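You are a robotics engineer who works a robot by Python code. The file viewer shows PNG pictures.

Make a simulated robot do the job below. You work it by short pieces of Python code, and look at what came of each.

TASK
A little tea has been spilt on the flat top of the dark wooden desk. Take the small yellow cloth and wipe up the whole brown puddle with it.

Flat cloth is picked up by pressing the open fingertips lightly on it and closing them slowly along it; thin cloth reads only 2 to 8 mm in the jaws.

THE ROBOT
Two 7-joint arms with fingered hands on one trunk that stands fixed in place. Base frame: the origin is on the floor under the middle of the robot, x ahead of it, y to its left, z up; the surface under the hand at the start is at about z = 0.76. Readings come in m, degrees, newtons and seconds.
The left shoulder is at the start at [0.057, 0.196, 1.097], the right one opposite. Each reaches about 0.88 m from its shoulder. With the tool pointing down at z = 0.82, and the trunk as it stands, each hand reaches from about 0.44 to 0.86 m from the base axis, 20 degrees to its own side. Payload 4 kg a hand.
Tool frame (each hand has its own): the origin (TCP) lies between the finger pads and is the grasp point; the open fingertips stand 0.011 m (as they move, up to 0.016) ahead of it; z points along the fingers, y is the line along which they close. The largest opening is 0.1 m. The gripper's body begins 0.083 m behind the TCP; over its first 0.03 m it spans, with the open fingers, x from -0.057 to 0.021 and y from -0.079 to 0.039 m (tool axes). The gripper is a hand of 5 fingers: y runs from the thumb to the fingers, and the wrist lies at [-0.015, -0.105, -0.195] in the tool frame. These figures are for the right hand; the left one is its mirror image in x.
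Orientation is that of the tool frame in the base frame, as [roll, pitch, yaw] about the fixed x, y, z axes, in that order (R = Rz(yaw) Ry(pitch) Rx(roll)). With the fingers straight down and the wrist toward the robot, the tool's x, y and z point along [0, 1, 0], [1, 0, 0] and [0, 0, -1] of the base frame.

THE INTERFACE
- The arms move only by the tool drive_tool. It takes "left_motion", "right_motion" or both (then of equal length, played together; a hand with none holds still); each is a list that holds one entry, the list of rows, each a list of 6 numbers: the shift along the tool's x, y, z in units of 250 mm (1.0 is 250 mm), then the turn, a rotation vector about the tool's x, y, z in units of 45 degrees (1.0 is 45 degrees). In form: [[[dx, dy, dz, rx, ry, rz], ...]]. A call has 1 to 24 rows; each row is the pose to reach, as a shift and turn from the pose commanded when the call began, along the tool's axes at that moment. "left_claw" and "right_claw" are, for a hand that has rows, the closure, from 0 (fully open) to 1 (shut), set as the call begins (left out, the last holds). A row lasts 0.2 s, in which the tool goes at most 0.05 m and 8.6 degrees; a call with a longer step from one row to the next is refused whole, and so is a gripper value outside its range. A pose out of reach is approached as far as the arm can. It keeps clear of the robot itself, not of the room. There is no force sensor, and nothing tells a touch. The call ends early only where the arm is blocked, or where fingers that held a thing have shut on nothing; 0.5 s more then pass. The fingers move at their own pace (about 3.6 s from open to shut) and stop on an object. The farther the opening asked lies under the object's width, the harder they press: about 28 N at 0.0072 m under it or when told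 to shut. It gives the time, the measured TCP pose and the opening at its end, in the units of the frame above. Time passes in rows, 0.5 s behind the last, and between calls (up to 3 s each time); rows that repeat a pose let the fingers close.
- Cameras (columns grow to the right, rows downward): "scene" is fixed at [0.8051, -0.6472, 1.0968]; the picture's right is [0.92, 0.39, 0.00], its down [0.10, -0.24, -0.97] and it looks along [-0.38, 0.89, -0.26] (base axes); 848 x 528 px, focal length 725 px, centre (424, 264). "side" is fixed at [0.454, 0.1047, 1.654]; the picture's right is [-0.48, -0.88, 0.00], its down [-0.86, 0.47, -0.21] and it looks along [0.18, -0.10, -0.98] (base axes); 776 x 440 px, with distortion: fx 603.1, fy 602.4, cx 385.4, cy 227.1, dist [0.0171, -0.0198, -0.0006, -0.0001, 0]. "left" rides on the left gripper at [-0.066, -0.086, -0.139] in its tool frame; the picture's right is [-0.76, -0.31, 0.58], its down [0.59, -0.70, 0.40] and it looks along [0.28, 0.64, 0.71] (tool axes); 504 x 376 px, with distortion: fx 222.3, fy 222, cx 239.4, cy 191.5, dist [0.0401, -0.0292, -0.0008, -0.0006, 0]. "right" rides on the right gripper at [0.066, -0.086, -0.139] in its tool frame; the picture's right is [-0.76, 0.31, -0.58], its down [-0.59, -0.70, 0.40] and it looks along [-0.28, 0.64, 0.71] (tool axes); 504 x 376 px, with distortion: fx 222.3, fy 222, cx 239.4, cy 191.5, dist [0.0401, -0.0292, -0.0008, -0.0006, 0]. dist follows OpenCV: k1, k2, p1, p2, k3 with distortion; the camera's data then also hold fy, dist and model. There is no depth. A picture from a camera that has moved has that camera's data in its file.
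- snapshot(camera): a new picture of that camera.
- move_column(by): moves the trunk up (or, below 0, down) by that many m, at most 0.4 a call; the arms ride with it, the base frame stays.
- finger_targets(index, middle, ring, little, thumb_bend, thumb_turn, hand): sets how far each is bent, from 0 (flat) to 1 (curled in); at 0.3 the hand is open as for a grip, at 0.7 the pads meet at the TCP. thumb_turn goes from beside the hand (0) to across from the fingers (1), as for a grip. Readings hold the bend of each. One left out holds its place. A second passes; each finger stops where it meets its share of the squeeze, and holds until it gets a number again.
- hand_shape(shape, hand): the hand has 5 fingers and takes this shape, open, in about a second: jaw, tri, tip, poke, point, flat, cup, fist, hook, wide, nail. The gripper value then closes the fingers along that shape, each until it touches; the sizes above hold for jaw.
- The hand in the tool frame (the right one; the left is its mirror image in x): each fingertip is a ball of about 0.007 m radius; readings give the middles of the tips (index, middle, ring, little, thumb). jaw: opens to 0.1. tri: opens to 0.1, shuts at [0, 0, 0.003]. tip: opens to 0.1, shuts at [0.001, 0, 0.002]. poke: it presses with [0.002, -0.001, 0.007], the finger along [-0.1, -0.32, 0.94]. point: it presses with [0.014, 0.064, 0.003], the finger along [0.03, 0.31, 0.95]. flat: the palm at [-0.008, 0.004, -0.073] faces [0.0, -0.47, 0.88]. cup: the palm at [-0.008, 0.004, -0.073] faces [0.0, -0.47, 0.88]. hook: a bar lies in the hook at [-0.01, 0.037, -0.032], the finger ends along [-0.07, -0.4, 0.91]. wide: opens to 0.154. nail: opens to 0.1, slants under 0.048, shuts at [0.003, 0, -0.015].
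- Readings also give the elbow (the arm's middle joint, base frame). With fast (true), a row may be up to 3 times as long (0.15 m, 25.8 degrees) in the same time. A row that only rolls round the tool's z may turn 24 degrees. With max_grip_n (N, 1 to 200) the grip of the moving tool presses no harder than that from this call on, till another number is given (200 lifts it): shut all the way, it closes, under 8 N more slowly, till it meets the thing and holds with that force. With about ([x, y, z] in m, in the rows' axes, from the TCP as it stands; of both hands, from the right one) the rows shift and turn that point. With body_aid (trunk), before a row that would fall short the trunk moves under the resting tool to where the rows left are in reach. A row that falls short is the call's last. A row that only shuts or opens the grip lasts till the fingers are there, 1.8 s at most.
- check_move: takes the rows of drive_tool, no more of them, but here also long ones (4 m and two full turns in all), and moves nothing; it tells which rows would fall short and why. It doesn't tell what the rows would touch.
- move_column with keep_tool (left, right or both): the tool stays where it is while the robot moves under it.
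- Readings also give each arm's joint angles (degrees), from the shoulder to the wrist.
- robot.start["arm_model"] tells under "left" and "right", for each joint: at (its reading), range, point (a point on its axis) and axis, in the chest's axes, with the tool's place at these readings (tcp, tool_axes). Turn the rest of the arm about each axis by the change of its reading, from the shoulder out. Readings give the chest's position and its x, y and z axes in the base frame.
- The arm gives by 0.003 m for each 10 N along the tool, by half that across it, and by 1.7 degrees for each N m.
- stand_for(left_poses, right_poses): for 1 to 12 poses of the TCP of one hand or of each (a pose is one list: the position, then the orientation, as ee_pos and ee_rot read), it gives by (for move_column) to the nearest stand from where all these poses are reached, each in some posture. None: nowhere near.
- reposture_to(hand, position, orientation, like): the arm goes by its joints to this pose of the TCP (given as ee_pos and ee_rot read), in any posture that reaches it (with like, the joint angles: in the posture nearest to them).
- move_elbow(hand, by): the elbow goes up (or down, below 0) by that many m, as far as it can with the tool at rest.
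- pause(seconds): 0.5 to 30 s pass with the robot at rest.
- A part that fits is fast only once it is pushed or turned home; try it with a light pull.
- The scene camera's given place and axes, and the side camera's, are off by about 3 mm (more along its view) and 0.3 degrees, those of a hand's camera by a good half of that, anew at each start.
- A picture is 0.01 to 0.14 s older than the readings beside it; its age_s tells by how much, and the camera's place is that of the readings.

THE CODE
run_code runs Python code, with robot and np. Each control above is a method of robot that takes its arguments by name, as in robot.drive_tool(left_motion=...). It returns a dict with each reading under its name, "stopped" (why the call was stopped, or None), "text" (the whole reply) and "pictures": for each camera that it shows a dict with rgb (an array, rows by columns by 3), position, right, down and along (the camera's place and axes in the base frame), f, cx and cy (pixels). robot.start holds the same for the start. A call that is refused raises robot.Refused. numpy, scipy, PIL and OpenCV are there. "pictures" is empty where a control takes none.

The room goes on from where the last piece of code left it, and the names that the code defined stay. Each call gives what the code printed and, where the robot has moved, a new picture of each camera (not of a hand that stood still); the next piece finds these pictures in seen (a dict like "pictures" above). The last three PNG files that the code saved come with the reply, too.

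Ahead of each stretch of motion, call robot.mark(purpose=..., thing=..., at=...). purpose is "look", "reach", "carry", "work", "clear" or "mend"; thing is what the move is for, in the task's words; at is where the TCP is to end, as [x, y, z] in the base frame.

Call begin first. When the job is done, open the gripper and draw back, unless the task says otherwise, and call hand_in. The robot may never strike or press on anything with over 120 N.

Request:
begin()

```text
The code runs in /workdir/runs/start0.
time_s: 0.0
left_ee_pos: [0.5559, 0.2956, 1.0413]
left_ee_rot: [180.0, 0.0, 90.0]
left_grip_width: 0.0997
left_shape: jaw
left_bend: [0.3, 0.3, 0.3, 0.3, 0.3, 0.98]
left_fingertips: [[-0.0063, 0.0548, -0.0001], [0.0111, 0.0576, 0.004], [0.0274, 0.0573, -0.0001], [0.0431, 0.0528, -0.0205], [0.0003, -0.0585, 0.0032]]
left_joint angles: [64.3, 41.0, -13.8, 109.3, 48.3, -114.3, 25.1]
left_elbow: [0.2971, 0.4169, 0.9804]
right_ee_pos: [0.5803, -0.2289, 0.9565]
right_ee_rot: [180.0, 0.0, 90.0]
right_grip_width: 0.0998
right_shape: jaw
right_bend: [0.3, 0.3, 0.3, 0.3, 0.3, 0.98]
right_fingertips: [[0.0064, 0.0552, 0.0004], [-0.0112, 0.057, 0.0045], [-0.0281, 0.0566, -0.0001], [-0.0427, 0.0528, -0.0211], [-0.0004, -0.0578, 0.0027]]
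right_joint angles: [58.1, 38.0, -24.9, 111.0, 41.5, -104.1, 33.1]
right_elbow: [0.2902, -0.3984, 0.9438]
trunk travel left (down, up): [-0.296, 0.45]
chest position: [0.038, -0.0002, 1.0997]
chest axes: [[0.9921, -0.0002, -0.1252], [0.0002, 1.0, 0.0], [0.1252, 0.0, 0.9921]]
at 0 s; pictures: scene, right, left, side
```

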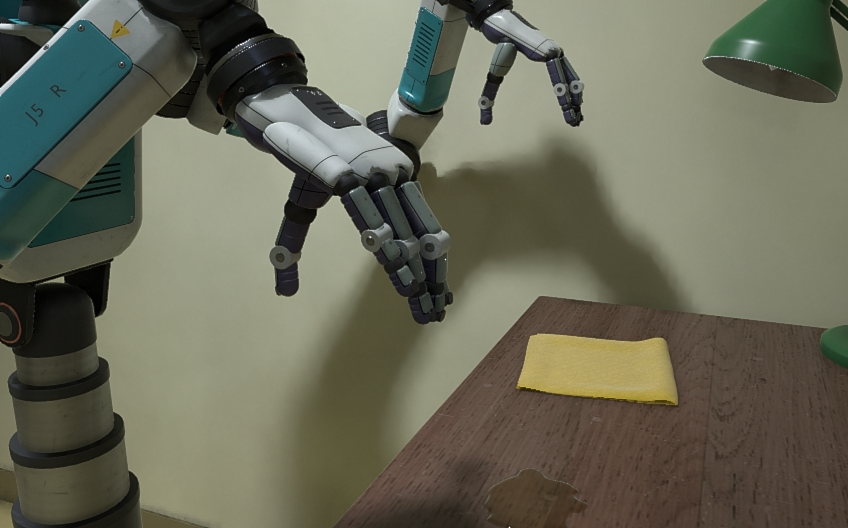

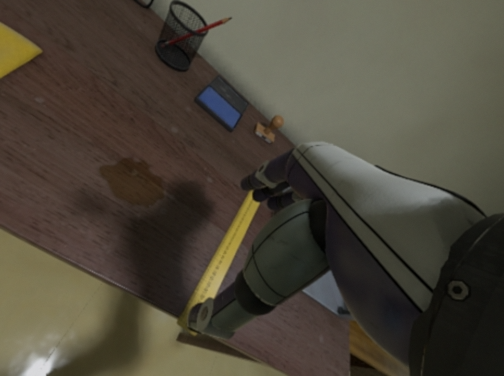

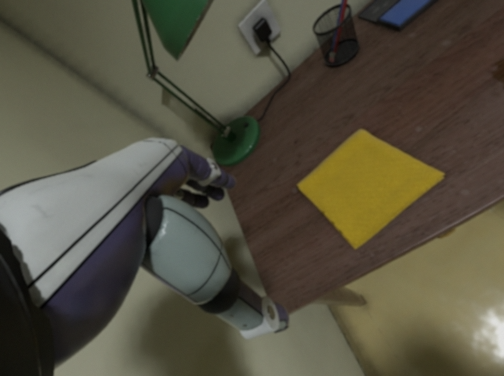

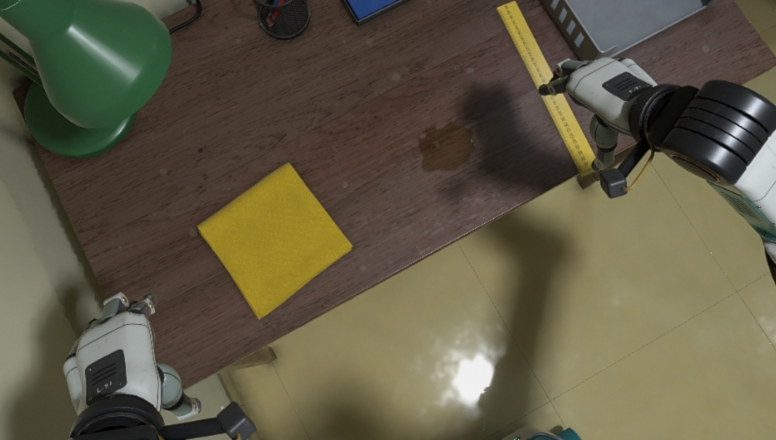

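```python
import cv2
from PIL import Image
S=robot.start
print({k:v for k,v in S.items() if k not in('pictures','text')})
P=S['pictures']
for k,p in P.items():
    print(k,{a:b for a,b in p.items() if a!='rgb'})
def ray(p,u,v):
    K=np.array([[p['f'],0,p['cx']],[0,p.get('fy',p['f']),p['cy']],[0,0,1.]])
    d=np.array(p.get('dist',[0]*5),float)
    x,y=cv2.undistortPoints(np.array([[[u,v]]],float),K,d)[0,0]
    r=x*np.array(p['right'])+y*np.array(p['down'])+np.array(p['along'])
    return np.array(p['position']),r/np.linalg.norm(r)
def onz(p,u,v,z=0.76):
    o,r=ray(p,u,v);return o+r*(z-o[2])/r[2]
def tri(*a):
    A=np.zeros((3,3));b=np.zeros(3);rs=[ray(*x) for x in a]
    for o,r in rs:
        M=np.eye(3)-np.outer(r,r);A+=M;b+=M@o
    X=np.linalg.solve(A,b)
    return X,[np.linalg.norm(np.cross(X-o,r)) for o,r in rs]
def proj(p,X):
    K=np.array([[p['f'],0,p['cx']],[0,p.get('fy',p['f']),p['cy']],[0,0,1.]])
    d=np.array(p.get('dist',[0]*5),float)
    Rm=np.array([p['right'],p['down'],p['along']])
    c=(np.atleast_2d(X)-np.array(p['position']))@Rm.T
    return cv2.projectPoints(c,np.zeros(3),np.zeros(3),K,d)[0][:,0]
def crop(p,box,s,name):
    im=Image.fromarray(p['rgb']).crop(box);im.resize((im.width*s,im.height*s),Image.BICUBIC).save(name)
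crop(P['side'],(180,100,500,330),4,'a.png')
crop(P['scene'],(460,290,720,528),4,'b.png')
crop(P['left'],(270,100,470,270),5,'c.png')
```

```text
{'stopped': None, 'time_s': 0.0, 'left_ee_pos': [0.5559, 0.2956, 1.0413], 'left_ee_rot': [180.0, 0.0, 90.0], 'left_grip_width': 0.0997, 'left_shape': 'jaw', 'left_bend': [0.3, 0.3, 0.3, 0.3, 0.3, 0.98], 'left_fingertips': [[-0.0063, 0.0548, -0.0001], [0.0111, 0.0576, 0.004], [0.0274, 0.0573, -0.0001], [0.0431, 0.0528, -0.0205], [0.0003, -0.0585, 0.0032]], 'left_joint angles': [64.3, 41.0, -13.8, 109.3, 48.3, -114.3, 25.1], 'left_elbow': [0.2971, 0.4169, 0.9804], 'right_ee_pos': [0.5803, -0.2289, 0.9565], 'right_ee_rot': [180.0, 0.0, 90.0], 'right_grip_width': 0.0998, 'right_shape': 'jaw', 'right_bend': [0.3, 0.3, 0.3, 0.3, 0.3, 0.98], 'right_fingertips': [[0.0064, 0.0552, 0.0004], [-0.0112, 0.057, 0.0045], [-0.0281, 0.0566, -0.0001], [-0.0427, 0.0528, -0.0211], [-0.0004, -0.0578, 0.0027]], 'right_joint angles': [58.1, 38.0, -24.9, 111.0, 41.5, -104.1, 33.1], 'right_elbow': [0.2902, -0.3984, 0.9438], 'trunk travel left (down, up)': [-0.296, 0.45], 'chest position': [0.038, -0.0002, 1.0997], 'chest axes': [[0.9921, -0.0002, -0.1252], [0.0002, 1.0, 0.0], [0.1252, 0.0, 0.9921]], 'arm_model': {'left': {'at': [64.33, 41.01, -13.81, 109.27, 48.29, -114.27, 25.09], 'range': [[-66.0, 170.0], [-23.0, 147.0], [-147.0, 147.0], [2.0, 144.0], [-164.0, 164.0], [-115.0, 115.0], [-172.0, 172.0]], 'point': [[0.0195, 0.1252, 0.0003], [0.0195, 0.1962, 0.0003], [0.0895, 0.2637, -0.0334], [0.27, 0.4159, -0.0873], [0.3262, 0.3937, -0.0003], [0.392, 0.3104, 0.1871], [0.4303, 0.3104, 0.1477]], 'axis': [[0.0, -1.0, 0.0], [0.4328, 0.0, 0.9015], [-0.6803, -0.6562, 0.3266], [0.4711, -0.7328, -0.491], [-0.3056, 0.3866, -0.8702], [-0.3042, -0.9056, -0.2955],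 [-0.6969, 0.0001, 0.7171]], 'slides': [False, False, False, False, False, False, False], 'tcp': [0.5207, 0.2954, 0.0069], 'tool_axes': [[0.0001, 1.0, 0.0], [0.9922, -0.0001, 0.125], [0.125, -0.0001, -0.9922]]}, 'right': {'at': [58.13, 37.97, -24.91, 111.03, 41.54, -104.14, 33.14], 'range': [[-66.0, 170.0], [-23.0, 147.0], [-147.0, 147.0], [2.0, 144.0], [-164.0, 164.0], [-115.0, 115.0], [-172.0, 172.0]], 'point': [[0.0195, -0.1252, 0.0003], [0.0195, -0.1962, 0.0003], [0.0884, -0.2596, -0.0426], [0.2706, -0.3973, -0.1232], [0.3389, -0.3573, -0.053], [0.4277, -0.243, 0.1066], [0.466, -0.243, 0.0671]], 'axis': [[0.0, -1.0, 0.0], [-0.5276, 0.0, -0.8495], [0.6697, -0.6152, -0.416], [-0.2518, -0.715, 0.6521], [0.4118, 0.5306, 0.7408], [0.3922, -0.837, 0.3815], [0.697, -0.0002, -0.7171]], 'slides': [False, False, False, False, False, False, False], 'tcp': [0.5564, -0.2281, -0.0737], 'tool_axes': [[-0.0003, 1.0, -0.0005], [0.9921, 0.0003, 0.1251], [0.1251, -0.0005, -0.9921]]}}}
scene {'position': array([ 0.8051, -0.6472,  1.0968]), 'right': array([0.9208, 0.39  , 0.    ]), 'down': array([ 0.1001, -0.2364, -0.9665]), 'along': array([-0.3769,  0.89  , -0.2568]), 'f': 725.3, 'cx': 424.0, 'cy': 264.0, 'age_s': 0.096}
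right {'position': array([ 0.4958, -0.1629,  1.0946]), 'right': array([ 0.3089, -0.757 ,  0.5759]), 'down': array([-0.7024, -0.5897, -0.3985]), 'along': array([ 0.6413, -0.2815, -0.7138]), 'f': 222.3, 'cx': 239.4, 'cy': 191.5, 'fy': 222.0, 'dist': array([ 0.0401, -0.0292, -0.0008, -0.0006,  0.    ]), 'model': 'radial', 'age_s': 0.091}
left {'position': array([0.4702, 0.2308, 1.1796]), 'right': array([-0.3074, -0.7568, -0.5768]), 'down': array([-0.7023,  0.5894, -0.3993]), 'along': array([ 0.6422,  0.2823, -0.7127]), 'f': 222.3, 'cx': 239.4, 'cy': 191.5, 'fy': 222.0, 'dist': array([ 0.0401, -0.0292, -0.0008, -0.0006,  0.    ]), 'model': 'radial', 'age_s': 0.116}
side {'position': array([0.454 , 0.1047, 1.654 ]), 'right': array([-0.483 , -0.8756,  0.    ]), 'down': array([-0.8569,  0.4727, -0.2058]), 'along': array([ 0.1802, -0.0994, -0.9786]), 'f': 603.1, 'cx': 385.4, 'cy': 227.1, 'fy': 602.4, 'dist': array([ 0.0171, -0.0198, -0.0006, -0.0001,  0.    ]), 'model': 'radial', 'age_s': 0.103}
at 0 s; pictures: a.png, b.png, c.png
```

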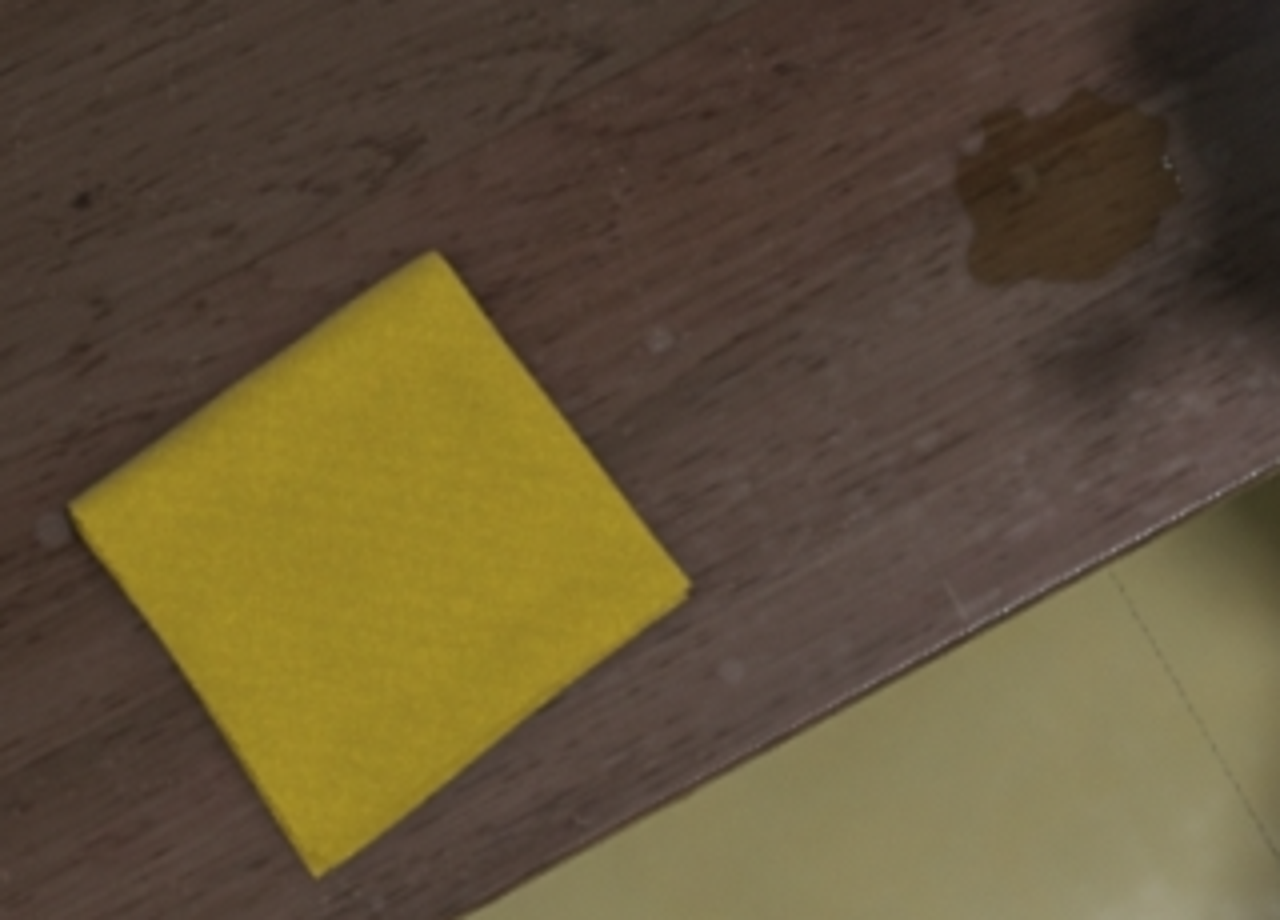

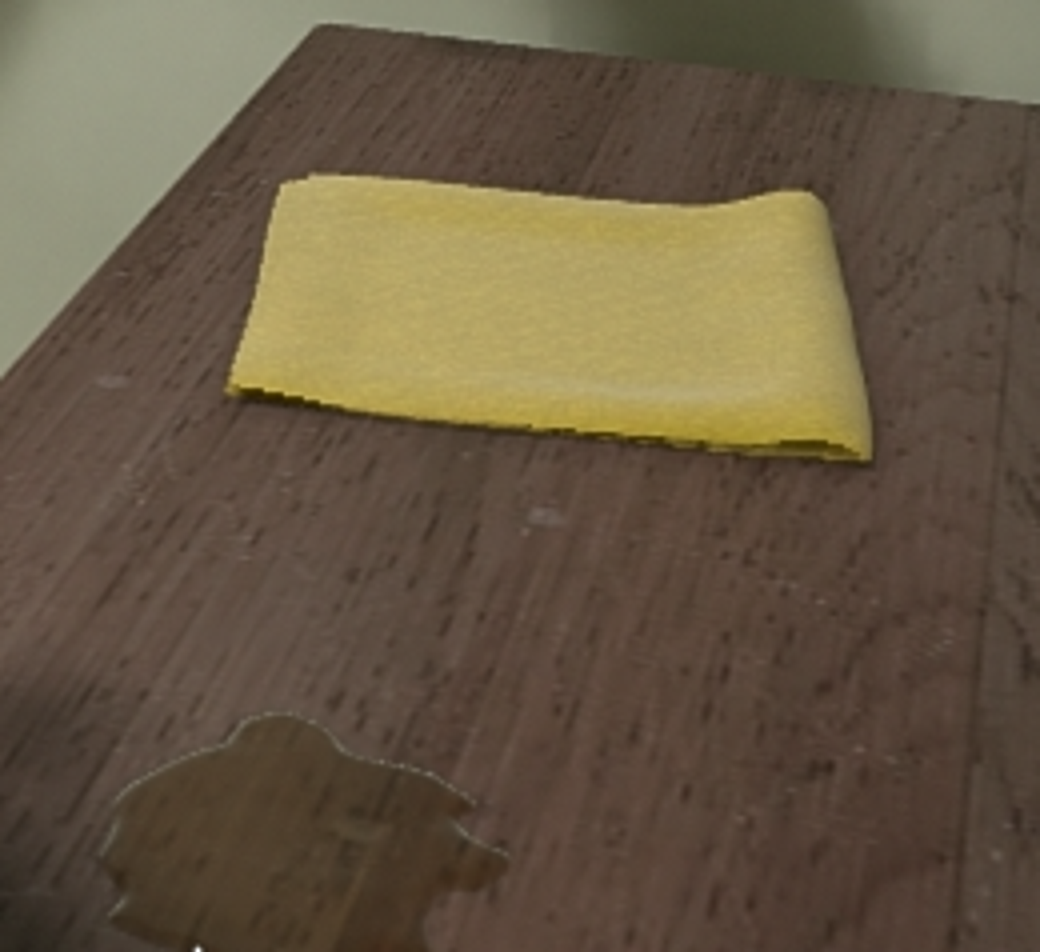

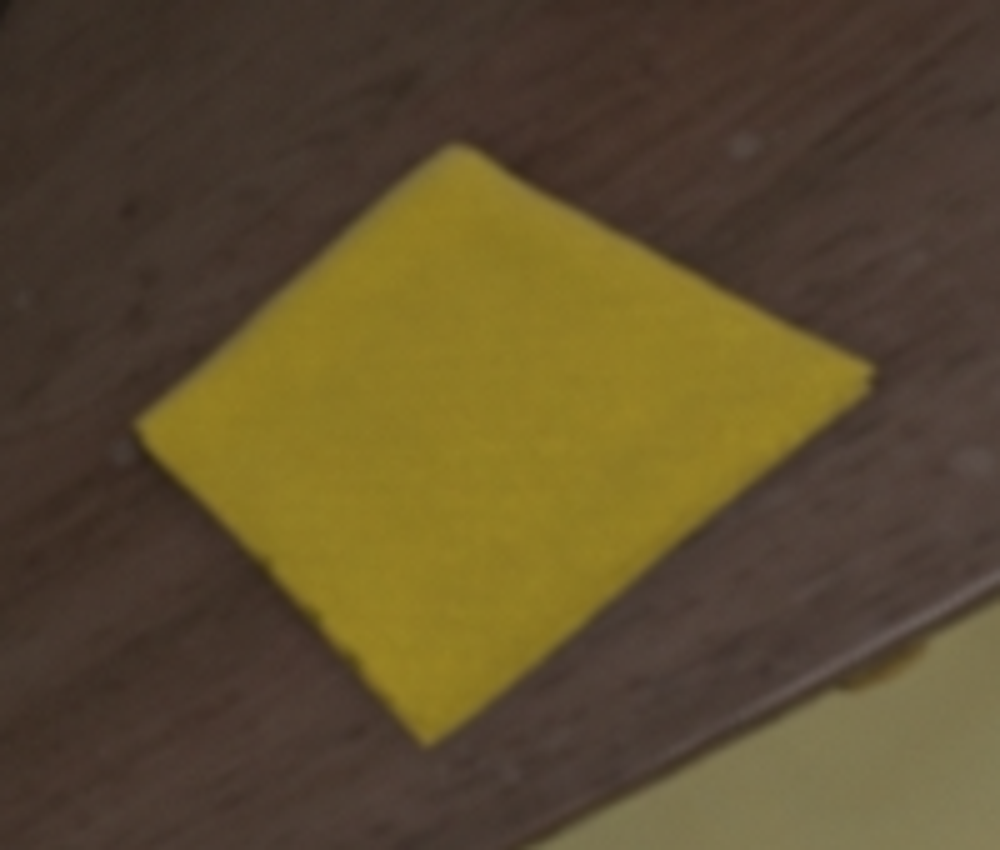

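```python
sd=lambda u,v:(P['side'],180+u/4-.5,100+v/4-.5)
sc=lambda u,v:(P['scene'],460+u/4-.5,290+v/4-.5)
lf=lambda u,v:(P['left'],270+u/5-.5,100+v/5-.5)
np.set_printoptions(precision=4,suppress=True)
print('near-right',tri(sd(691,586),sc(228,388),lf(876,372)))
print('far-right',tri(sd(437,250),sc(872,452),lf(457,142)))
print('far-left',tri(sd(69,508),sc(815,196),lf(135,426)))
print('near-left',tri(sd(318,878),sc(285,182),lf(429,747)))
print('spot',tri(sd(658,340),sc(545,517),lf(744,146)))
print('spot2',tri(sd(731,670),sc(110,381),lf(970,461)))
print('spot',tri(sd(658,340),sc(545,517)),tri(sc(545,517),lf(744,146)))
for uv in [(955,180),(995,112),(1085,90),(1160,120),(1182,185),(1140,240),(1090,282),(985,285),(1065,190)]:
    print(uv,onz(*sd(*uv)))
for uv in [(280,715),(508,858),(100,860)]: print(uv,onz(*sc(*uv)))
print('edge',onz(*sd(460,915)),onz(*sd(1278,462)))
print('ruler',[onz(P['side'],*a) for a in [(498,7),(516,1),(582,178),(597,168)]])
print('lamp',onz(P['side'],100,155),'cup',onz(P['side'],287,39))
print('lampshade',tri((P['side'],172,45),(P['scene'],770,78)))
crop(P['scene'],(505,320,695,420),7,'a.png')
crop(P['right'],(70,130,220,230),7,'b.png')
```

```text
near-right (array([0.6142, 0.0721, 0.7615]), [np.float64(0.002754535554531481), np.float64(0.0029163254298819902), np.float64(0.0013180610360513563)])
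far-right (array([0.7789, 0.0957, 0.7628]), [np.float64(0.0012926109567617243), np.float64(0.0010580703357496494), np.float64(0.0006754292212781895)])
far-left (array([0.7504, 0.2625, 0.7722]), [np.float64(0.0029290709371606353), np.float64(0.0030283609057265453), np.float64(0.0020725596838786146)])
near-left (array([0.5848, 0.2445, 0.7584]), [np.float64(0.0031792717821710085), np.float64(0.0030307990235260815), np.float64(0.0023223995668771934)])
spot (array([0.7065, 0.0374, 0.7574]), [np.float64(0.0021692522254505523), np.float64(0.002445440907610447), np.float64(0.0008661861716521498)])
spot2 (array([0.5797, 0.0741, 0.7565]), [np.float64(0.002759777764799968), np.float64(0.0029875021473653473), np.float64(0.0015260821205445325)])
spot (array([0.7064, 0.0366, 0.7579]), [np.float64(0.002225479892986188), np.float64(0.002225479892986346)]) (array([0.7053, 0.0379, 0.7571]), [np.float64(0.0014022782423727144), np.float64(0.0014022782423725772)])
(955, 180) [ 0.7092 -0.0946  0.76  ]
(995, 112) [ 0.7261 -0.1221  0.76  ]
(1085, 90) [ 0.7169 -0.1576  0.76  ]
(1160, 120) [ 0.6919 -0.177   0.76  ]
(1182, 185) [ 0.6647 -0.1709  0.76  ]
(1140, 240) [ 0.6533 -0.1453  0.76  ]
(1090, 282) [ 0.6479 -0.1198  0.76  ]
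(985, 285) [ 0.6665 -0.0837  0.76  ]
(1065, 190) [ 0.685 -0.13   0.76 ]
(280, 715) [ 0.6684 -0.0868  0.76  ]
(508, 858) [ 0.7248 -0.122   0.76  ]
(100, 860) [ 0.6494 -0.1547  0.76  ]
edge [0.5503 0.2034 0.76  ] [ 0.5517 -0.1464  0.76  ]
ruler [array([ 0.8521, -0.3253,  0.76  ]), array([ 0.8472, -0.3567,  0.76  ]), array([ 0.5401, -0.2883,  0.76  ]), array([ 0.5425, -0.3171,  0.76  ])]
lamp [0.932  0.3458 0.76  ] cup [0.968  0.0029 0.76  ]
lampshade (array([0.8298, 0.146 , 1.09  ]), [np.float64(0.0010696871380378066), np.float64(0.0010696871380379452)])
at 0 s; pictures: a.png, b.png
```

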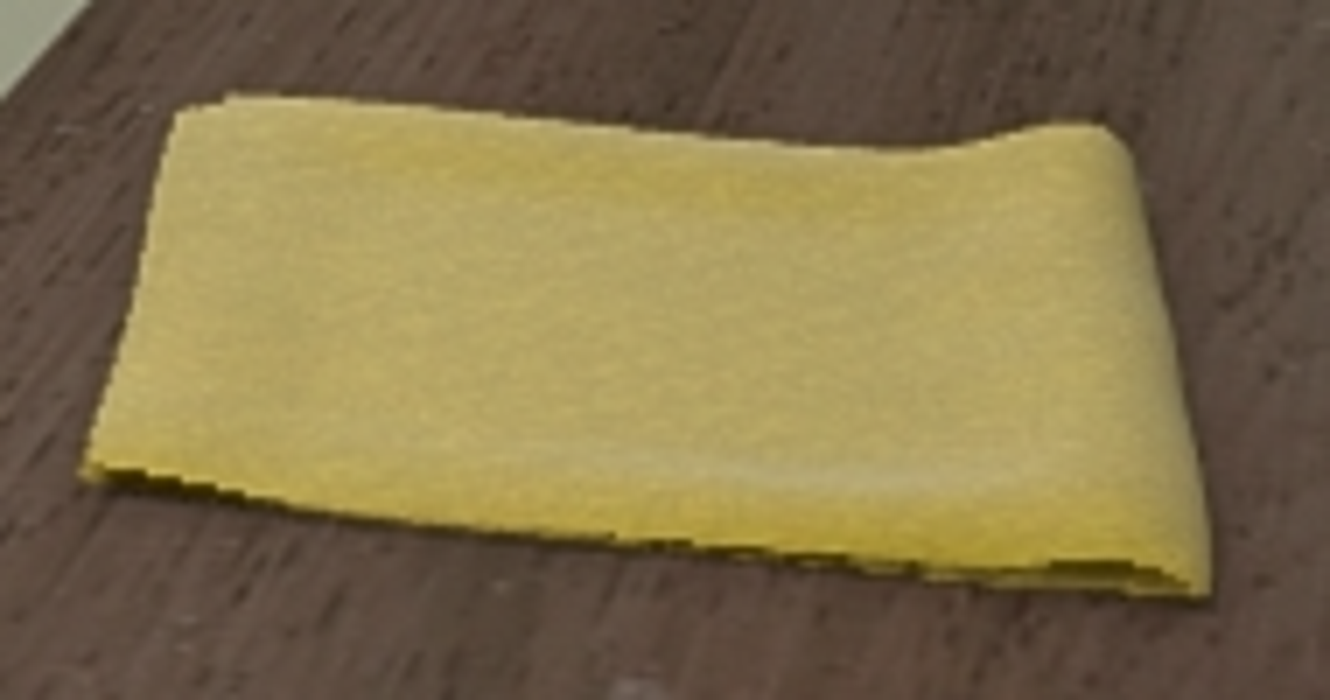

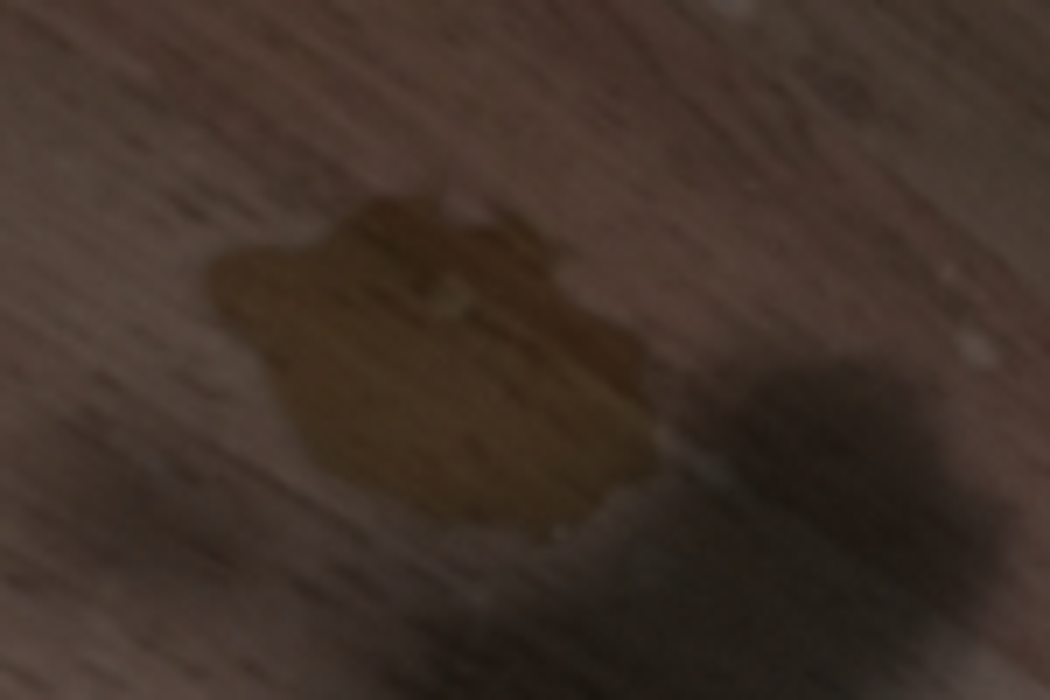

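```python
from scipy.spatial.transform import Rotation as Rot
def RR(yaw,roll=180,pitch=0): return Rot.from_euler('xyz',[roll,pitch,yaw],degrees=True)
cmd={'p':np.array(S['right_ee_pos']),'R':RR(90)}
def rows_for(poses):
    out=[]
    for p,R in poses:
        d=cmd['R'].inv().apply(np.array(p)-cmd['p'])/0.25
        r=(cmd['R'].inv()*R).as_rotvec(degrees=True)/45
        out.append([float(x) for x in (*d,*r)])
    return out
def show(r):
    print({k:r[k] for k in r if k.startswith('right') or k in('stopped','time_s','chest position')})
def go(poses,**kw):
    r=robot.drive_tool(right_motion=[rows_for(poses)],**kw)
    cmd['p']=np.array(poses[-1][0],float);cmd['R']=poses[-1][1]
    show(r);return r
R0=RR(98)
c=robot.check_move(right_motion=[rows_for([([0.66,0.0,0.88],RR(95)),([0.683,0.16,0.82],R0),([0.683,0.16,0.77],R0),([0.687,-0.18,0.77],R0),([0.72,-0.13,0.77],R0),([0.65,-0.13,0.77],R0)])])
print(c['text'])
print(robot.stand_for(right_poses=[[0.683,0.16,0.77,180,0,98],[0.687,-0.18,0.77,180,0,98]]))
```

```text
every row is in reach
right fingertips at the last pose, as now bent (base frame): [[0.704, -0.116, 0.77], [0.708, -0.132, 0.766], [0.711, -0.149, 0.77], [0.709, -0.164, 0.791], [0.593, -0.137, 0.767]]
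{'stopped': None, 'text': 'by: -0.2', 'by': -0.2, 'pictures': {}}
at 0 s; pictures: scene, side
```

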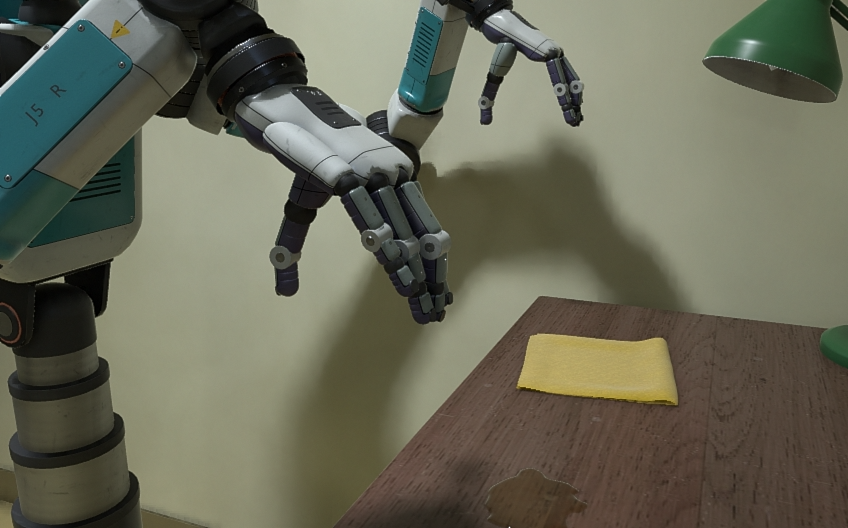

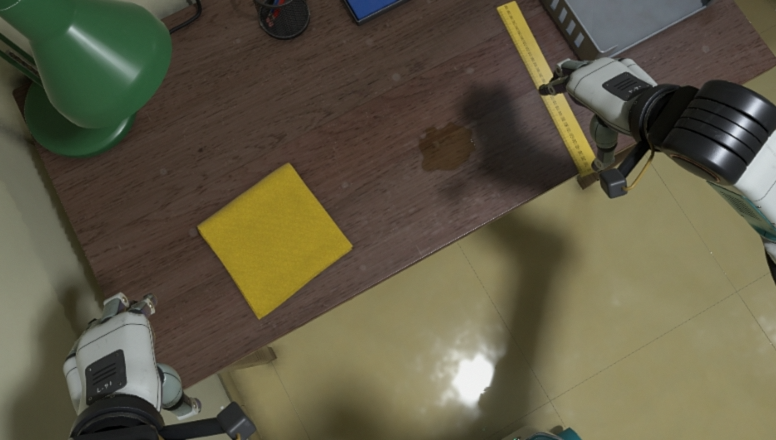

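```python
from scipy.optimize import least_squares
def fk(side,q,rd=S):
    m=S['arm_model'][side]
    Rm=np.eye(3);t=np.zeros(3);pts=[]
    for i in range(7):
        a=np.array(m['axis'][i]);p=np.array(m['point'][i])
        pts.append(Rm@p+t)
        Ri=Rot.from_rotvec(a/np.linalg.norm(a)*np.radians(q[i]-m['at'][i])).as_matrix()
        t=t+Rm@(p-Ri@p);Rm=Rm@Ri
    C=np.array(rd['chest axes']).T;c=np.array(rd['chest position'])
    return C@(Rm@np.array(m['tcp'])+t)+c, C@Rm@np.array(m['tool_axes']).T,[C@p+c for p in pts]
def ik(side,p,R,q0=None):
    m=S['arm_model'][side];q0=np.array(m['at'] if q0 is None else q0);lo,hi=np.array(m['range']).T
    def f(q):
        a,b,_=fk(side,q)
        return np.r_[(a-p)*100,(Rot.from_matrix(b)*R.inv()).as_rotvec()*30,(q-q0)*1e-3]
    s=least_squares(f,q0,bounds=(lo,hi));a,b,pts=fk(side,s.x)
    return s.x.round(1),np.linalg.norm(a-p).round(4),pts[3],pts[5],np.linalg.norm(pts[5]-pts[1]).round(3)
print(fk('right',S['right_joint angles'])[0])
for side in('right','left'):
  for p in([0.683,0.16,0.82],[0.683,0.16,0.77],[0.687,-0.18,0.77]):
    print(side,p,ik(side,np.array(p),R0), robot.stand_for(**{side+'_poses':[p+[180,0,98]]})['by'])
for p in ([0.69,0.17,0.765],[0.70,0.18,0.765],[0.72,0.19,0.765]):
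    print(p,robot.check_move(right_motion=[rows_for([([0.66,0.0,0.88],RR(95)),([0.683,0.16,0.82],R0),(p,R0)])])['text'])
for p in ([0.683,0.15,0.77],[0.68,0.14,0.77],[0.67,0.13,0.77]):
    print(p,robot.stand_for(right_poses=[p+[180,0,98]])['by'])
```

```text
[ 0.5809 -0.2289  0.9567]
right [0.683, 0.16, 0.82] (array([ 70.5, -13.6, -51. ,  50.6,  16.1, -74.5,  41.4]), np.float64(0.0), array([ 0.3591, -0.0927,  0.9676]), array([0.581 , 0.1306, 1.015 ]), np.float64(0.623)) -0.2
right [0.683, 0.16, 0.77] (array([ 67.3, -14.4, -52.1,  46. ,  13.8, -68.2,  41.9]), np.float64(0.0), array([ 0.3497, -0.0876,  0.9511]), array([0.581 , 0.1306, 0.965 ]), np.float64(0.631)) -0.2
right [0.687, -0.18, 0.77] (array([ 52.7,  26.2, -35.5,  80.2,  32.1, -71.8,  19.4]), np.float64(0.0), array([ 0.3   , -0.3323,  0.8941]), array([ 0.585 , -0.2095,  0.965 ]), np.float64(0.544)) -0.1
left [0.683, 0.16, 0.82] (array([ 55.5,  21.3, -34.4,  85.2,  20. , -86.1,  36.6]), np.float64(0.0), array([0.3176, 0.3046, 0.8996]), array([0.5768, 0.1602, 1.0149]), np.float64(0.527)) 0.0
left [0.683, 0.16, 0.77] (array([ 51.5,  20.7, -35.1,  82.3,  17.6, -79.9,  37. ]), np.float64(0.0), array([0.304 , 0.3012, 0.8811]), array([0.5768, 0.1602, 0.9649]), np.float64(0.537)) -0.1
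left [0.687, -0.18, 0.77] (array([ 80.8, -23. , -81.3,  24.9,  36.3, -64.2,  66.1]), np.float64(0.0002), array([0.3504, 0.0341, 1.016 ]), array([ 0.5806, -0.1796,  0.9649]), np.float64(0.658)) -0.2
[0.69, 0.17, 0.765] every row is in reach
right fingertips at the last pose, as now bent (base frame): [[0.744, 0.184, 0.765], [0.748, 0.168, 0.761], [0.751, 0.151, 0.765], [0.749, 0.136, 0.786], [0.633, 0.163, 0.762]]
[0.7, 0.18, 0.765] every row is in reach
right fingertips at the last pose, as now bent (base frame): [[0.754, 0.194, 0.765], [0.758, 0.178, 0.761], [0.761, 0.161, 0.765], [0.759, 0.146, 0.786], [0.643, 0.173, 0.762]]
[0.72, 0.19, 0.765] right hand would fall short: row 3 (row 3: joint 2 at its end (1 is at the shoulder); short by 0.023 m and 0.0 degrees; the last pose is in reach with the trunk moved by -0.05 m; with body_aid the robot looks for a place from which the rows are in reach)
right fingertips at the last pose, as now bent (base frame): [[0.774, 0.204, 0.765], [0.778, 0.188, 0.761], [0.781, 0.171, 0.765], [0.779, 0.156, 0.786], [0.663, 0.183, 0.762]]
[0.683, 0.15, 0.77] -0.2
[0.68, 0.14, 0.77] -0.2
[0.67, 0.13, 0.77] -0.2
at 0 s; pictures: scene, side
```

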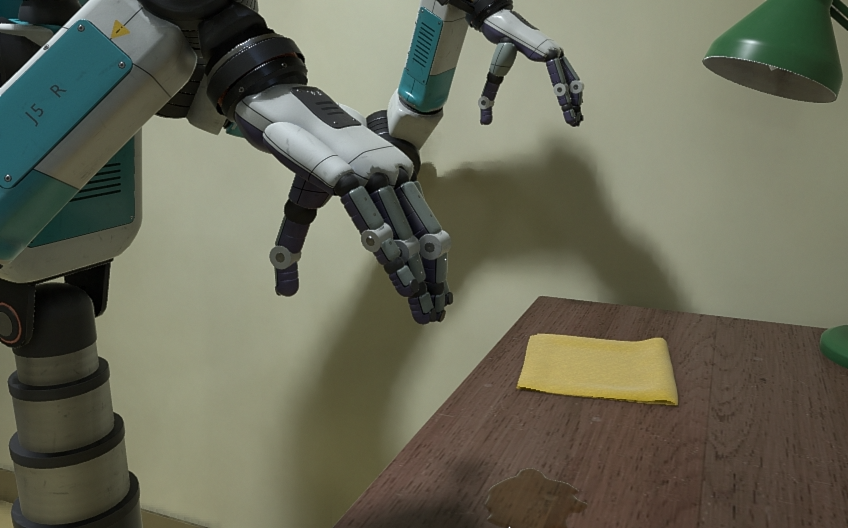

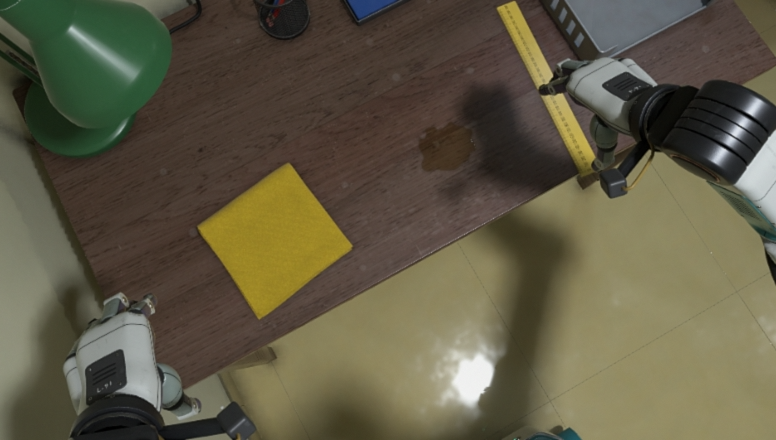

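```python
from scipy.spatial.transform import Slerp
def ease(n): 
    t=np.arange(1,n+1)/n; return 0.5-0.5*np.cos(np.pi*t)
def bez(ctrl,R1,n):
    pts=[cmd['p']]+[np.array(c,float) for c in ctrl]
    sl=Slerp([0,1],Rot.concatenate([cmd['R'],R1]));out=[]
    for s in ease(n):
        q=pts
        while len(q)>1:q=[a*(1-s)+b*s for a,b in zip(q[:-1],q[1:])]
        out.append((q[0],sl(min(s,1))))
    return out
G=np.array([0.682,0.162,0.772])
robot.mark(purpose='reach',thing='small yellow cloth',at=G.tolist())
path=bez([[0.665,0.09,0.90],[G[0],G[1],0.805]],R0,16)
r=go(path,right_claw=0.25)
```

```text
{'stopped': None, 'time_s': 3.7, 'right_ee_pos': [0.6822, 0.163, 0.8057], 'right_ee_rot': [-179.8, 0.0, 97.7], 'right_grip_width': 0.0757, 'right_shape': 'jaw', 'right_bend': [0.4, 0.4, 0.4, 0.4, 0.4, 0.99], 'right_fingertips': [[0.0064, 0.0445, 0.003], [-0.0111, 0.045, 0.0042], [-0.0275, 0.0449, 0.0004], [-0.0426, 0.0448, -0.016], [0.0005, -0.0462, 0.0031]], 'right_joint angles': [79.5, -9.6, -74.4, 48.5, 36.2, -67.7, 52.8], 'right_elbow': [0.377, -0.1087, 1.0043], "right joints allow a turn about the tool's z of": [30.0, -60.0], 'chest position': [0.038, -0.0001, 1.0998]}
at 4 s; pictures: scene, right, side
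```

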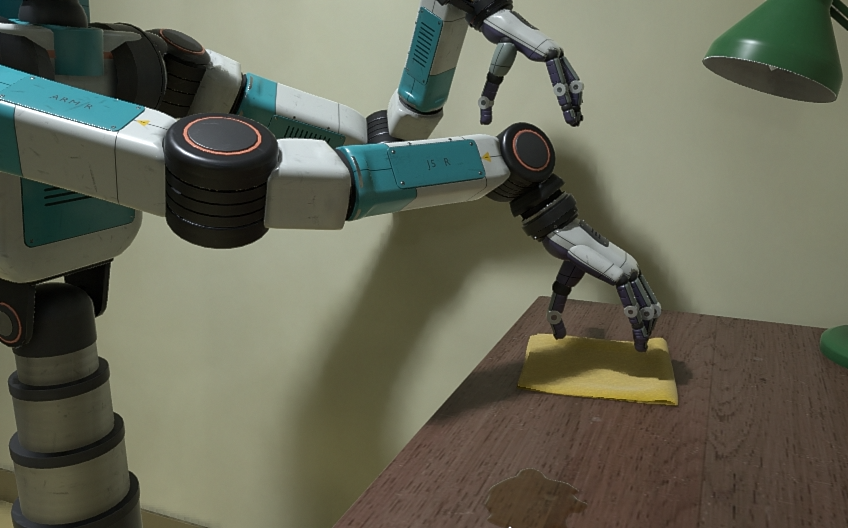

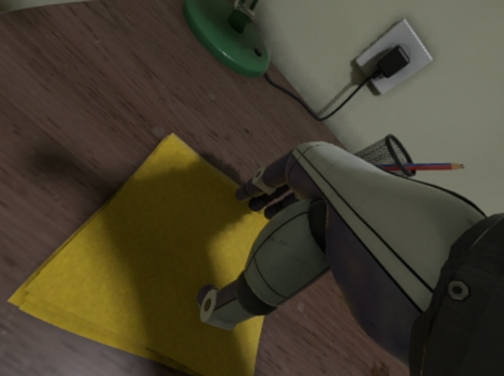

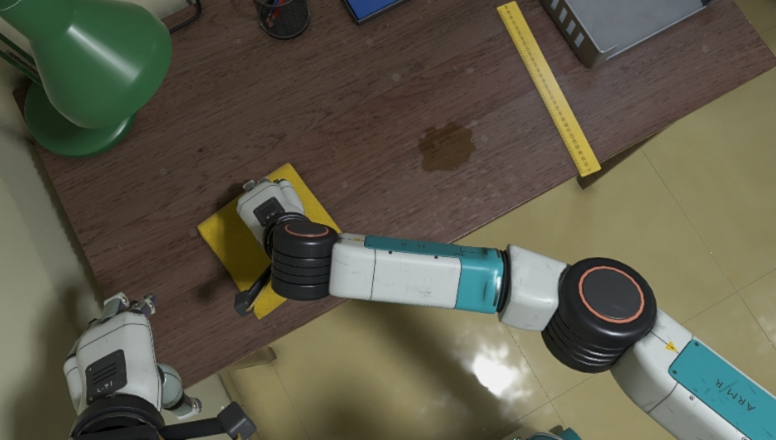

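```python
P1=dict(seen)
def ortho(p,z,xr,yr,res=0.001):
    xs=np.arange(xr[1],xr[0],-res);ys=np.arange(yr[1],yr[0],-res)
    X,Y=np.meshgrid(xs,ys,indexing='ij')
    uv=proj(p,np.c_[X.ravel(),Y.ravel(),np.full(X.size,z)]).reshape(*X.shape,2).astype(np.float32)
    return cv2.remap(p['rgb'],uv[...,0],uv[...,1],cv2.INTER_CUBIC)
def hp(im):
    g=np.log(im.astype(np.float32).mean(2)+5);return cv2.GaussianBlur(g,(0,0),1.2)-cv2.GaussianBlur(g,(0,0),6)
def shift(pa,pb,z,xr,yr,m=12):
    a=hp(ortho(pa,z,xr,yr));b=hp(ortho(pb,z,xr,yr))
    c=cv2.matchTemplate(a,b[m:-m,m:-m],cv2.TM_CCOEFF_NORMED);i=np.unravel_index(c.argmax(),c.shape)
    return (int(i[0]-m),int(i[1]-m),round(float(c.max()),2))
for z in np.arange(0.752,0.767,0.002):
    print(round(z,3),'R1-L0',shift(P1['right'],P['left'],z,(0.79,0.92),(0.2,0.33)),shift(P1['right'],P['left'],z,(0.58,0.75),(0.27,0.38)),
      'R0-L0',shift(P['right'],P['left'],z,(0.58,0.8),(-0.08,0.06)),
      'R0-side',shift(P['right'],P['side'],z,(0.58,0.8),(-0.2,0.0)),'R1-side',shift(P1['right'],P1['side'],z,(0.64,0.8),(0.28,0.38)),'L0-side',shift(P['left'],P['side'],z,(0.6,0.8),(0.28,0.38)))
crop(P1['right'],(0,110,300,376),4,'a.png')
def tips(r):
    R=Rot.from_euler('xyz',r['right_ee_rot'],degrees=True);return R.apply(r['right_fingertips'])+r['right_ee_pos']
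im=cv2.resize(P1['scene']['rgb'][280:420,500:700],None,fx=6,fy=6,interpolation=cv2.INTER_CUBIC)
for u,v in proj(P1['scene'],tips(r)): cv2.circle(im,(int((u-500+.5)*6),int((v-280+.5)*6)),4,(255,0,0),-1)
Image.fromarray(im).save('b.png')
```

```text
0.752 R1-L0 (5, 3, 0.8) (6, -12, 0.06) R0-L0 (-12, 12, 0.04) R0-side (3, -3, 0.66) R1-side (4, -1, 0.21) L0-side (0, -4, 0.78)
0.754 R1-L0 (6, 3, 0.79) (5, -12, 0.07) R0-L0 (-12, 12, 0.04) R0-side (4, -2, 0.66) R1-side (5, 0, 0.21) L0-side (0, -4, 0.8)
0.756 R1-L0 (6, 3, 0.79) (5, -12, 0.07) R0-L0 (-12, 12, 0.03) R0-side (4, -1, 0.66) R1-side (6, 1, 0.2) L0-side (1, -4, 0.79)
0.758 R1-L0 (7, 4, 0.78) (4, -12, 0.07) R0-L0 (-12, 12, 0.03) R0-side (5, -1, 0.65) R1-side (6, 1, 0.19) L0-side (1, -4, 0.8)
0.76 R1-L0 (8, 4, 0.78) (4, -11, 0.07) R0-L0 (-12, 12, 0.02) R0-side (5, 0, 0.65) R1-side (7, 2, 0.18) L0-side (2, -4, 0.79)
0.762 R1-L0 (9, 4, 0.76) (5, -9, 0.07) R0-L0 (-12, 12, 0.02) R0-side (6, 1, 0.64) R1-side (8, 2, 0.17) L0-side (2, -4, 0.8)
0.764 R1-L0 (10, 4, 0.73) (5, -9, 0.07) R0-L0 (4, 5, 0.01) R0-side (6, 2, 0.61) R1-side (9, 2, 0.16) L0-side (3, -4, 0.79)
0.766 R1-L0 (11, 4, 0.7) (6, -7, 0.08) R0-L0 (4, 0, 0.01) R0-side (7, 3, 0.59) R1-side (10, 1, 0.15) L0-side (3, -4, 0.79)
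at 4 s; pictures: a.png, b.png
```

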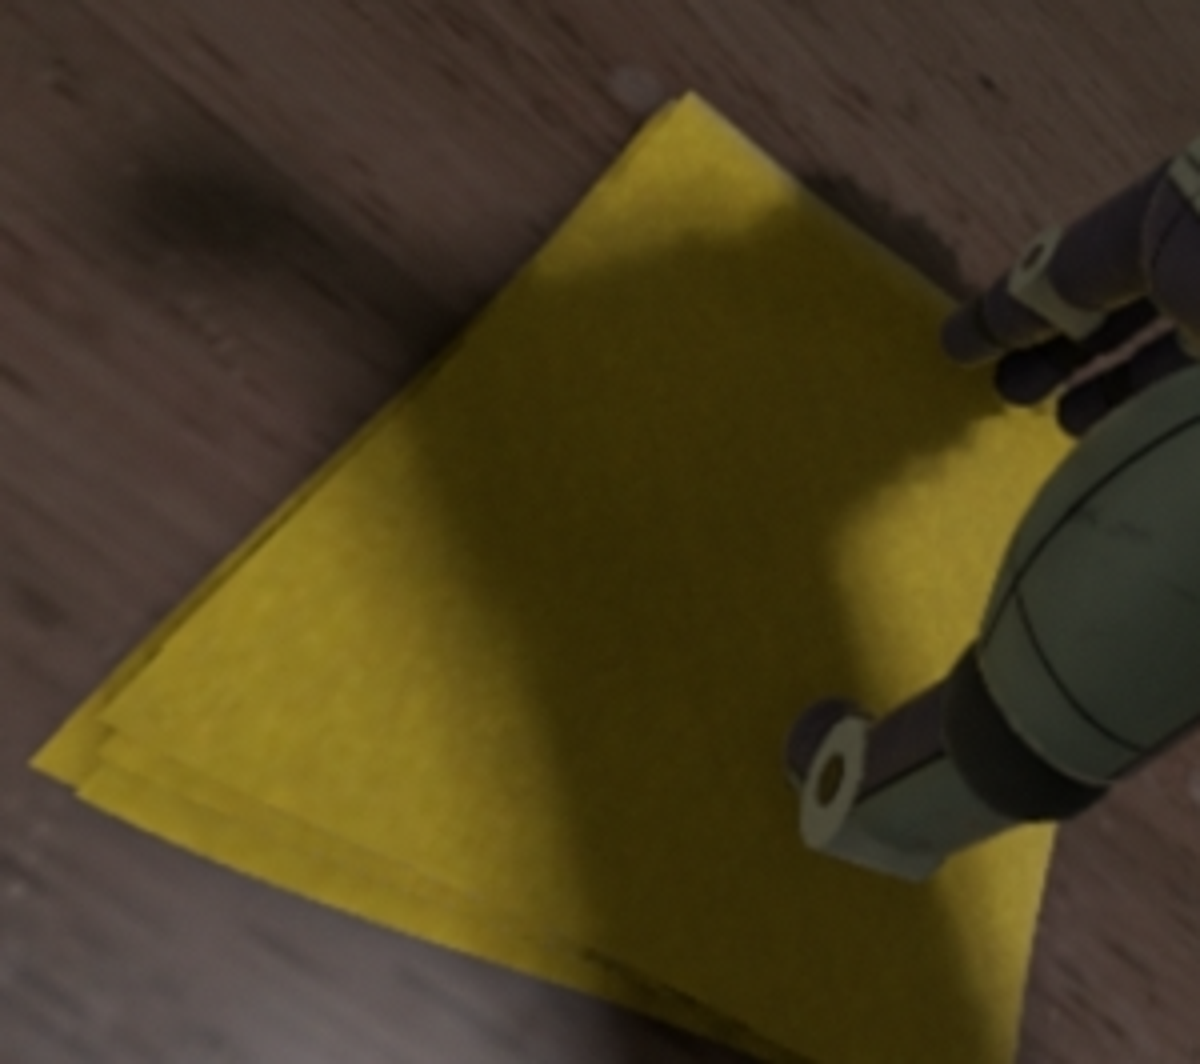

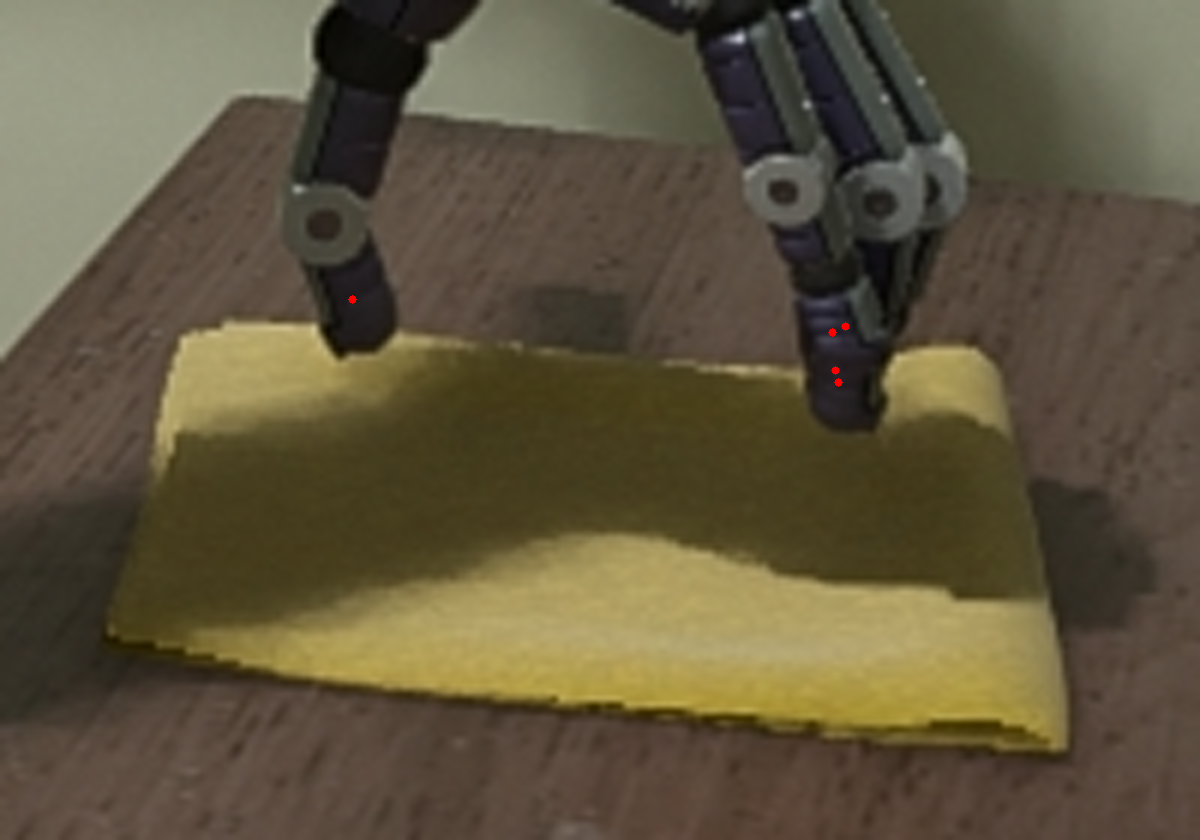

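```python
r=go(bez([G],R0,5))
print(tips(r))
crop(r['pictures']['scene'],(500,290,700,420),6,'a.png')
```

```text
{'stopped': None, 'time_s': 5.0, 'right_ee_pos': [0.682, 0.1632, 0.7733], 'right_ee_rot': [-180.0, 0.0, 98.1], 'right_grip_width': 0.0758, 'right_shape': 'jaw', 'right_bend': [0.4, 0.4, 0.4, 0.4, 0.4, 0.99], 'right_fingertips': [[0.0064, 0.0445, 0.003], [-0.0111, 0.045, 0.0042], [-0.0275, 0.0449, 0.0004], [-0.0426, 0.0448, -0.016], [0.0005, -0.0462, 0.0031]], 'right_joint angles': [80.4, -9.7, -82.9, 45.9, 41.3, -62.0, 55.9], 'right_elbow': [0.3794, -0.1081, 1.0034], "right joints allow a turn about the tool's z of": [20.0, -50.0], 'chest position': [0.0375, -0.0002, 1.0986]}
[[0.7252 0.1758 0.7703]
 [0.7281 0.1586 0.7691]
 [0.7303 0.1423 0.7729]
 [0.7324 0.1273 0.7893]
 [0.6362 0.1572 0.7702]]
Traceback (most recent call last):
  File "code7", line 4, in <module>
    crop(r['pictures']['scene'],(500,290,700,420),6,'a.png')
         ~~~~~~~~~~~~~^^^^^^^^^
KeyError: 'scene'
at 5 s; pictures: scene, right, side
```

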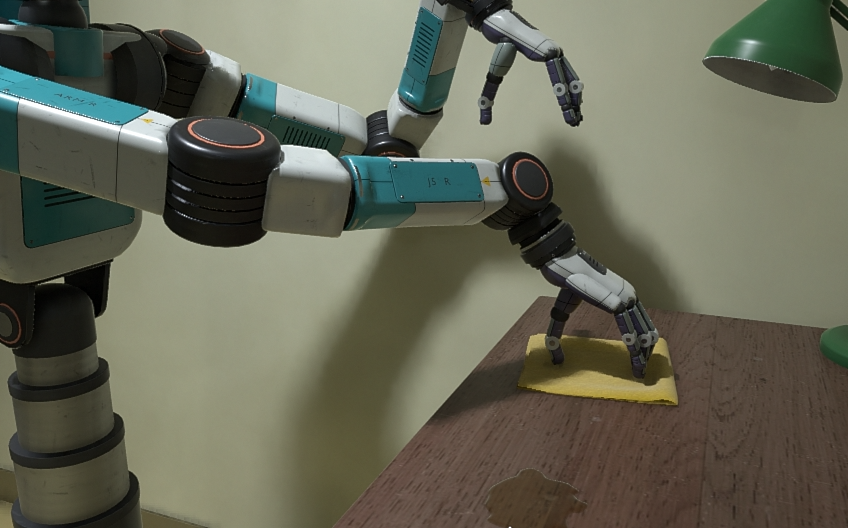

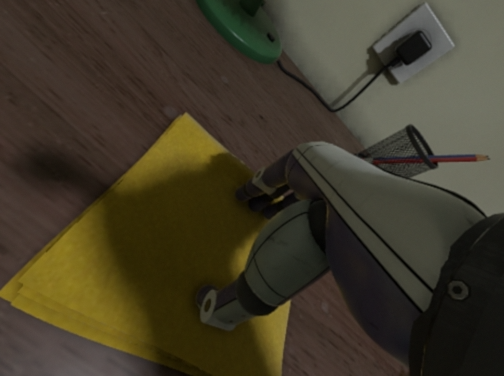

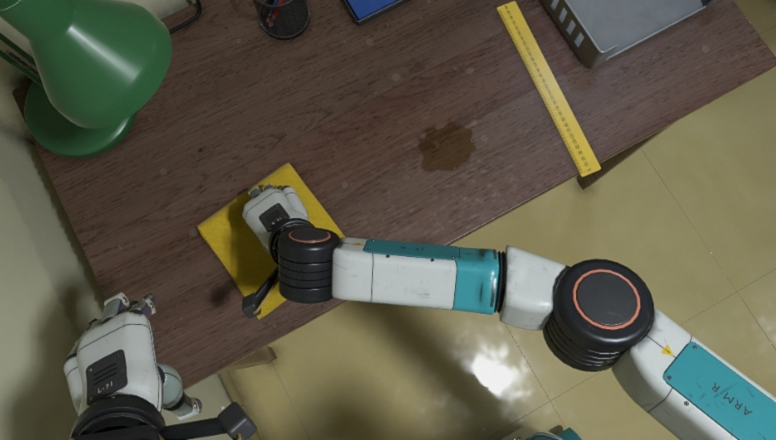

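```python
P2=dict(seen)
print(r['text'])
crop(seen['scene'],(500,280,700,420),6,'a.png')
crop(seen['right'],(150,130,330,350),5,'b.png')
```

```text
time_s: 5.0
left_ee_pos: [0.5555, 0.2952, 1.0416]
left_ee_rot: [180.0, 0.0, 90.0]
left_grip_width: 0.0997
left_shape: jaw
left_bend: [0.3, 0.3, 0.3, 0.3, 0.3, 0.98]
left_fingertips: [[-0.0063, 0.0548, -0.0001], [0.0111, 0.0576, 0.004], [0.0274, 0.0573, -0.0001], [0.0431, 0.0528, -0.0205], [0.0003, -0.0585, 0.0032]]
left_joint angles: [64.5, 41.0, -13.9, 109.3, 48.3, -114.4, 25.2]
left_elbow: [0.2966, 0.4166, 0.9787]
right_ee_pos: [0.682, 0.1632, 0.7733]
right_ee_rot: [-180.0, 0.0, 98.1]
right_grip_width: 0.0758
right_shape: jaw
right_bend: [0.4, 0.4, 0.4, 0.4, 0.4, 0.99]
right_fingertips: [[0.0064, 0.0445, 0.003], [-0.0111, 0.045, 0.0042], [-0.0275, 0.0449, 0.0004], [-0.0426, 0.0448, -0.016], [0.0005, -0.0462, 0.0031]]
right_joint angles: [80.4, -9.7, -82.9, 45.9, 41.3, -62.0, 55.9]
right_elbow: [0.3794, -0.1081, 1.0034]
right joints allow a turn about the tool's z of: [20.0, -50.0]
trunk travel left (down, up): [-0.296, 0.45]
chest position: [0.0375, -0.0002, 1.0986]
chest axes: [[0.9921, -0.0002, -0.1253], [0.0002, 1.0, 0.0], [0.1253, 0.0, 0.9921]]
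at 5 s; pictures: a.png, b.png
```

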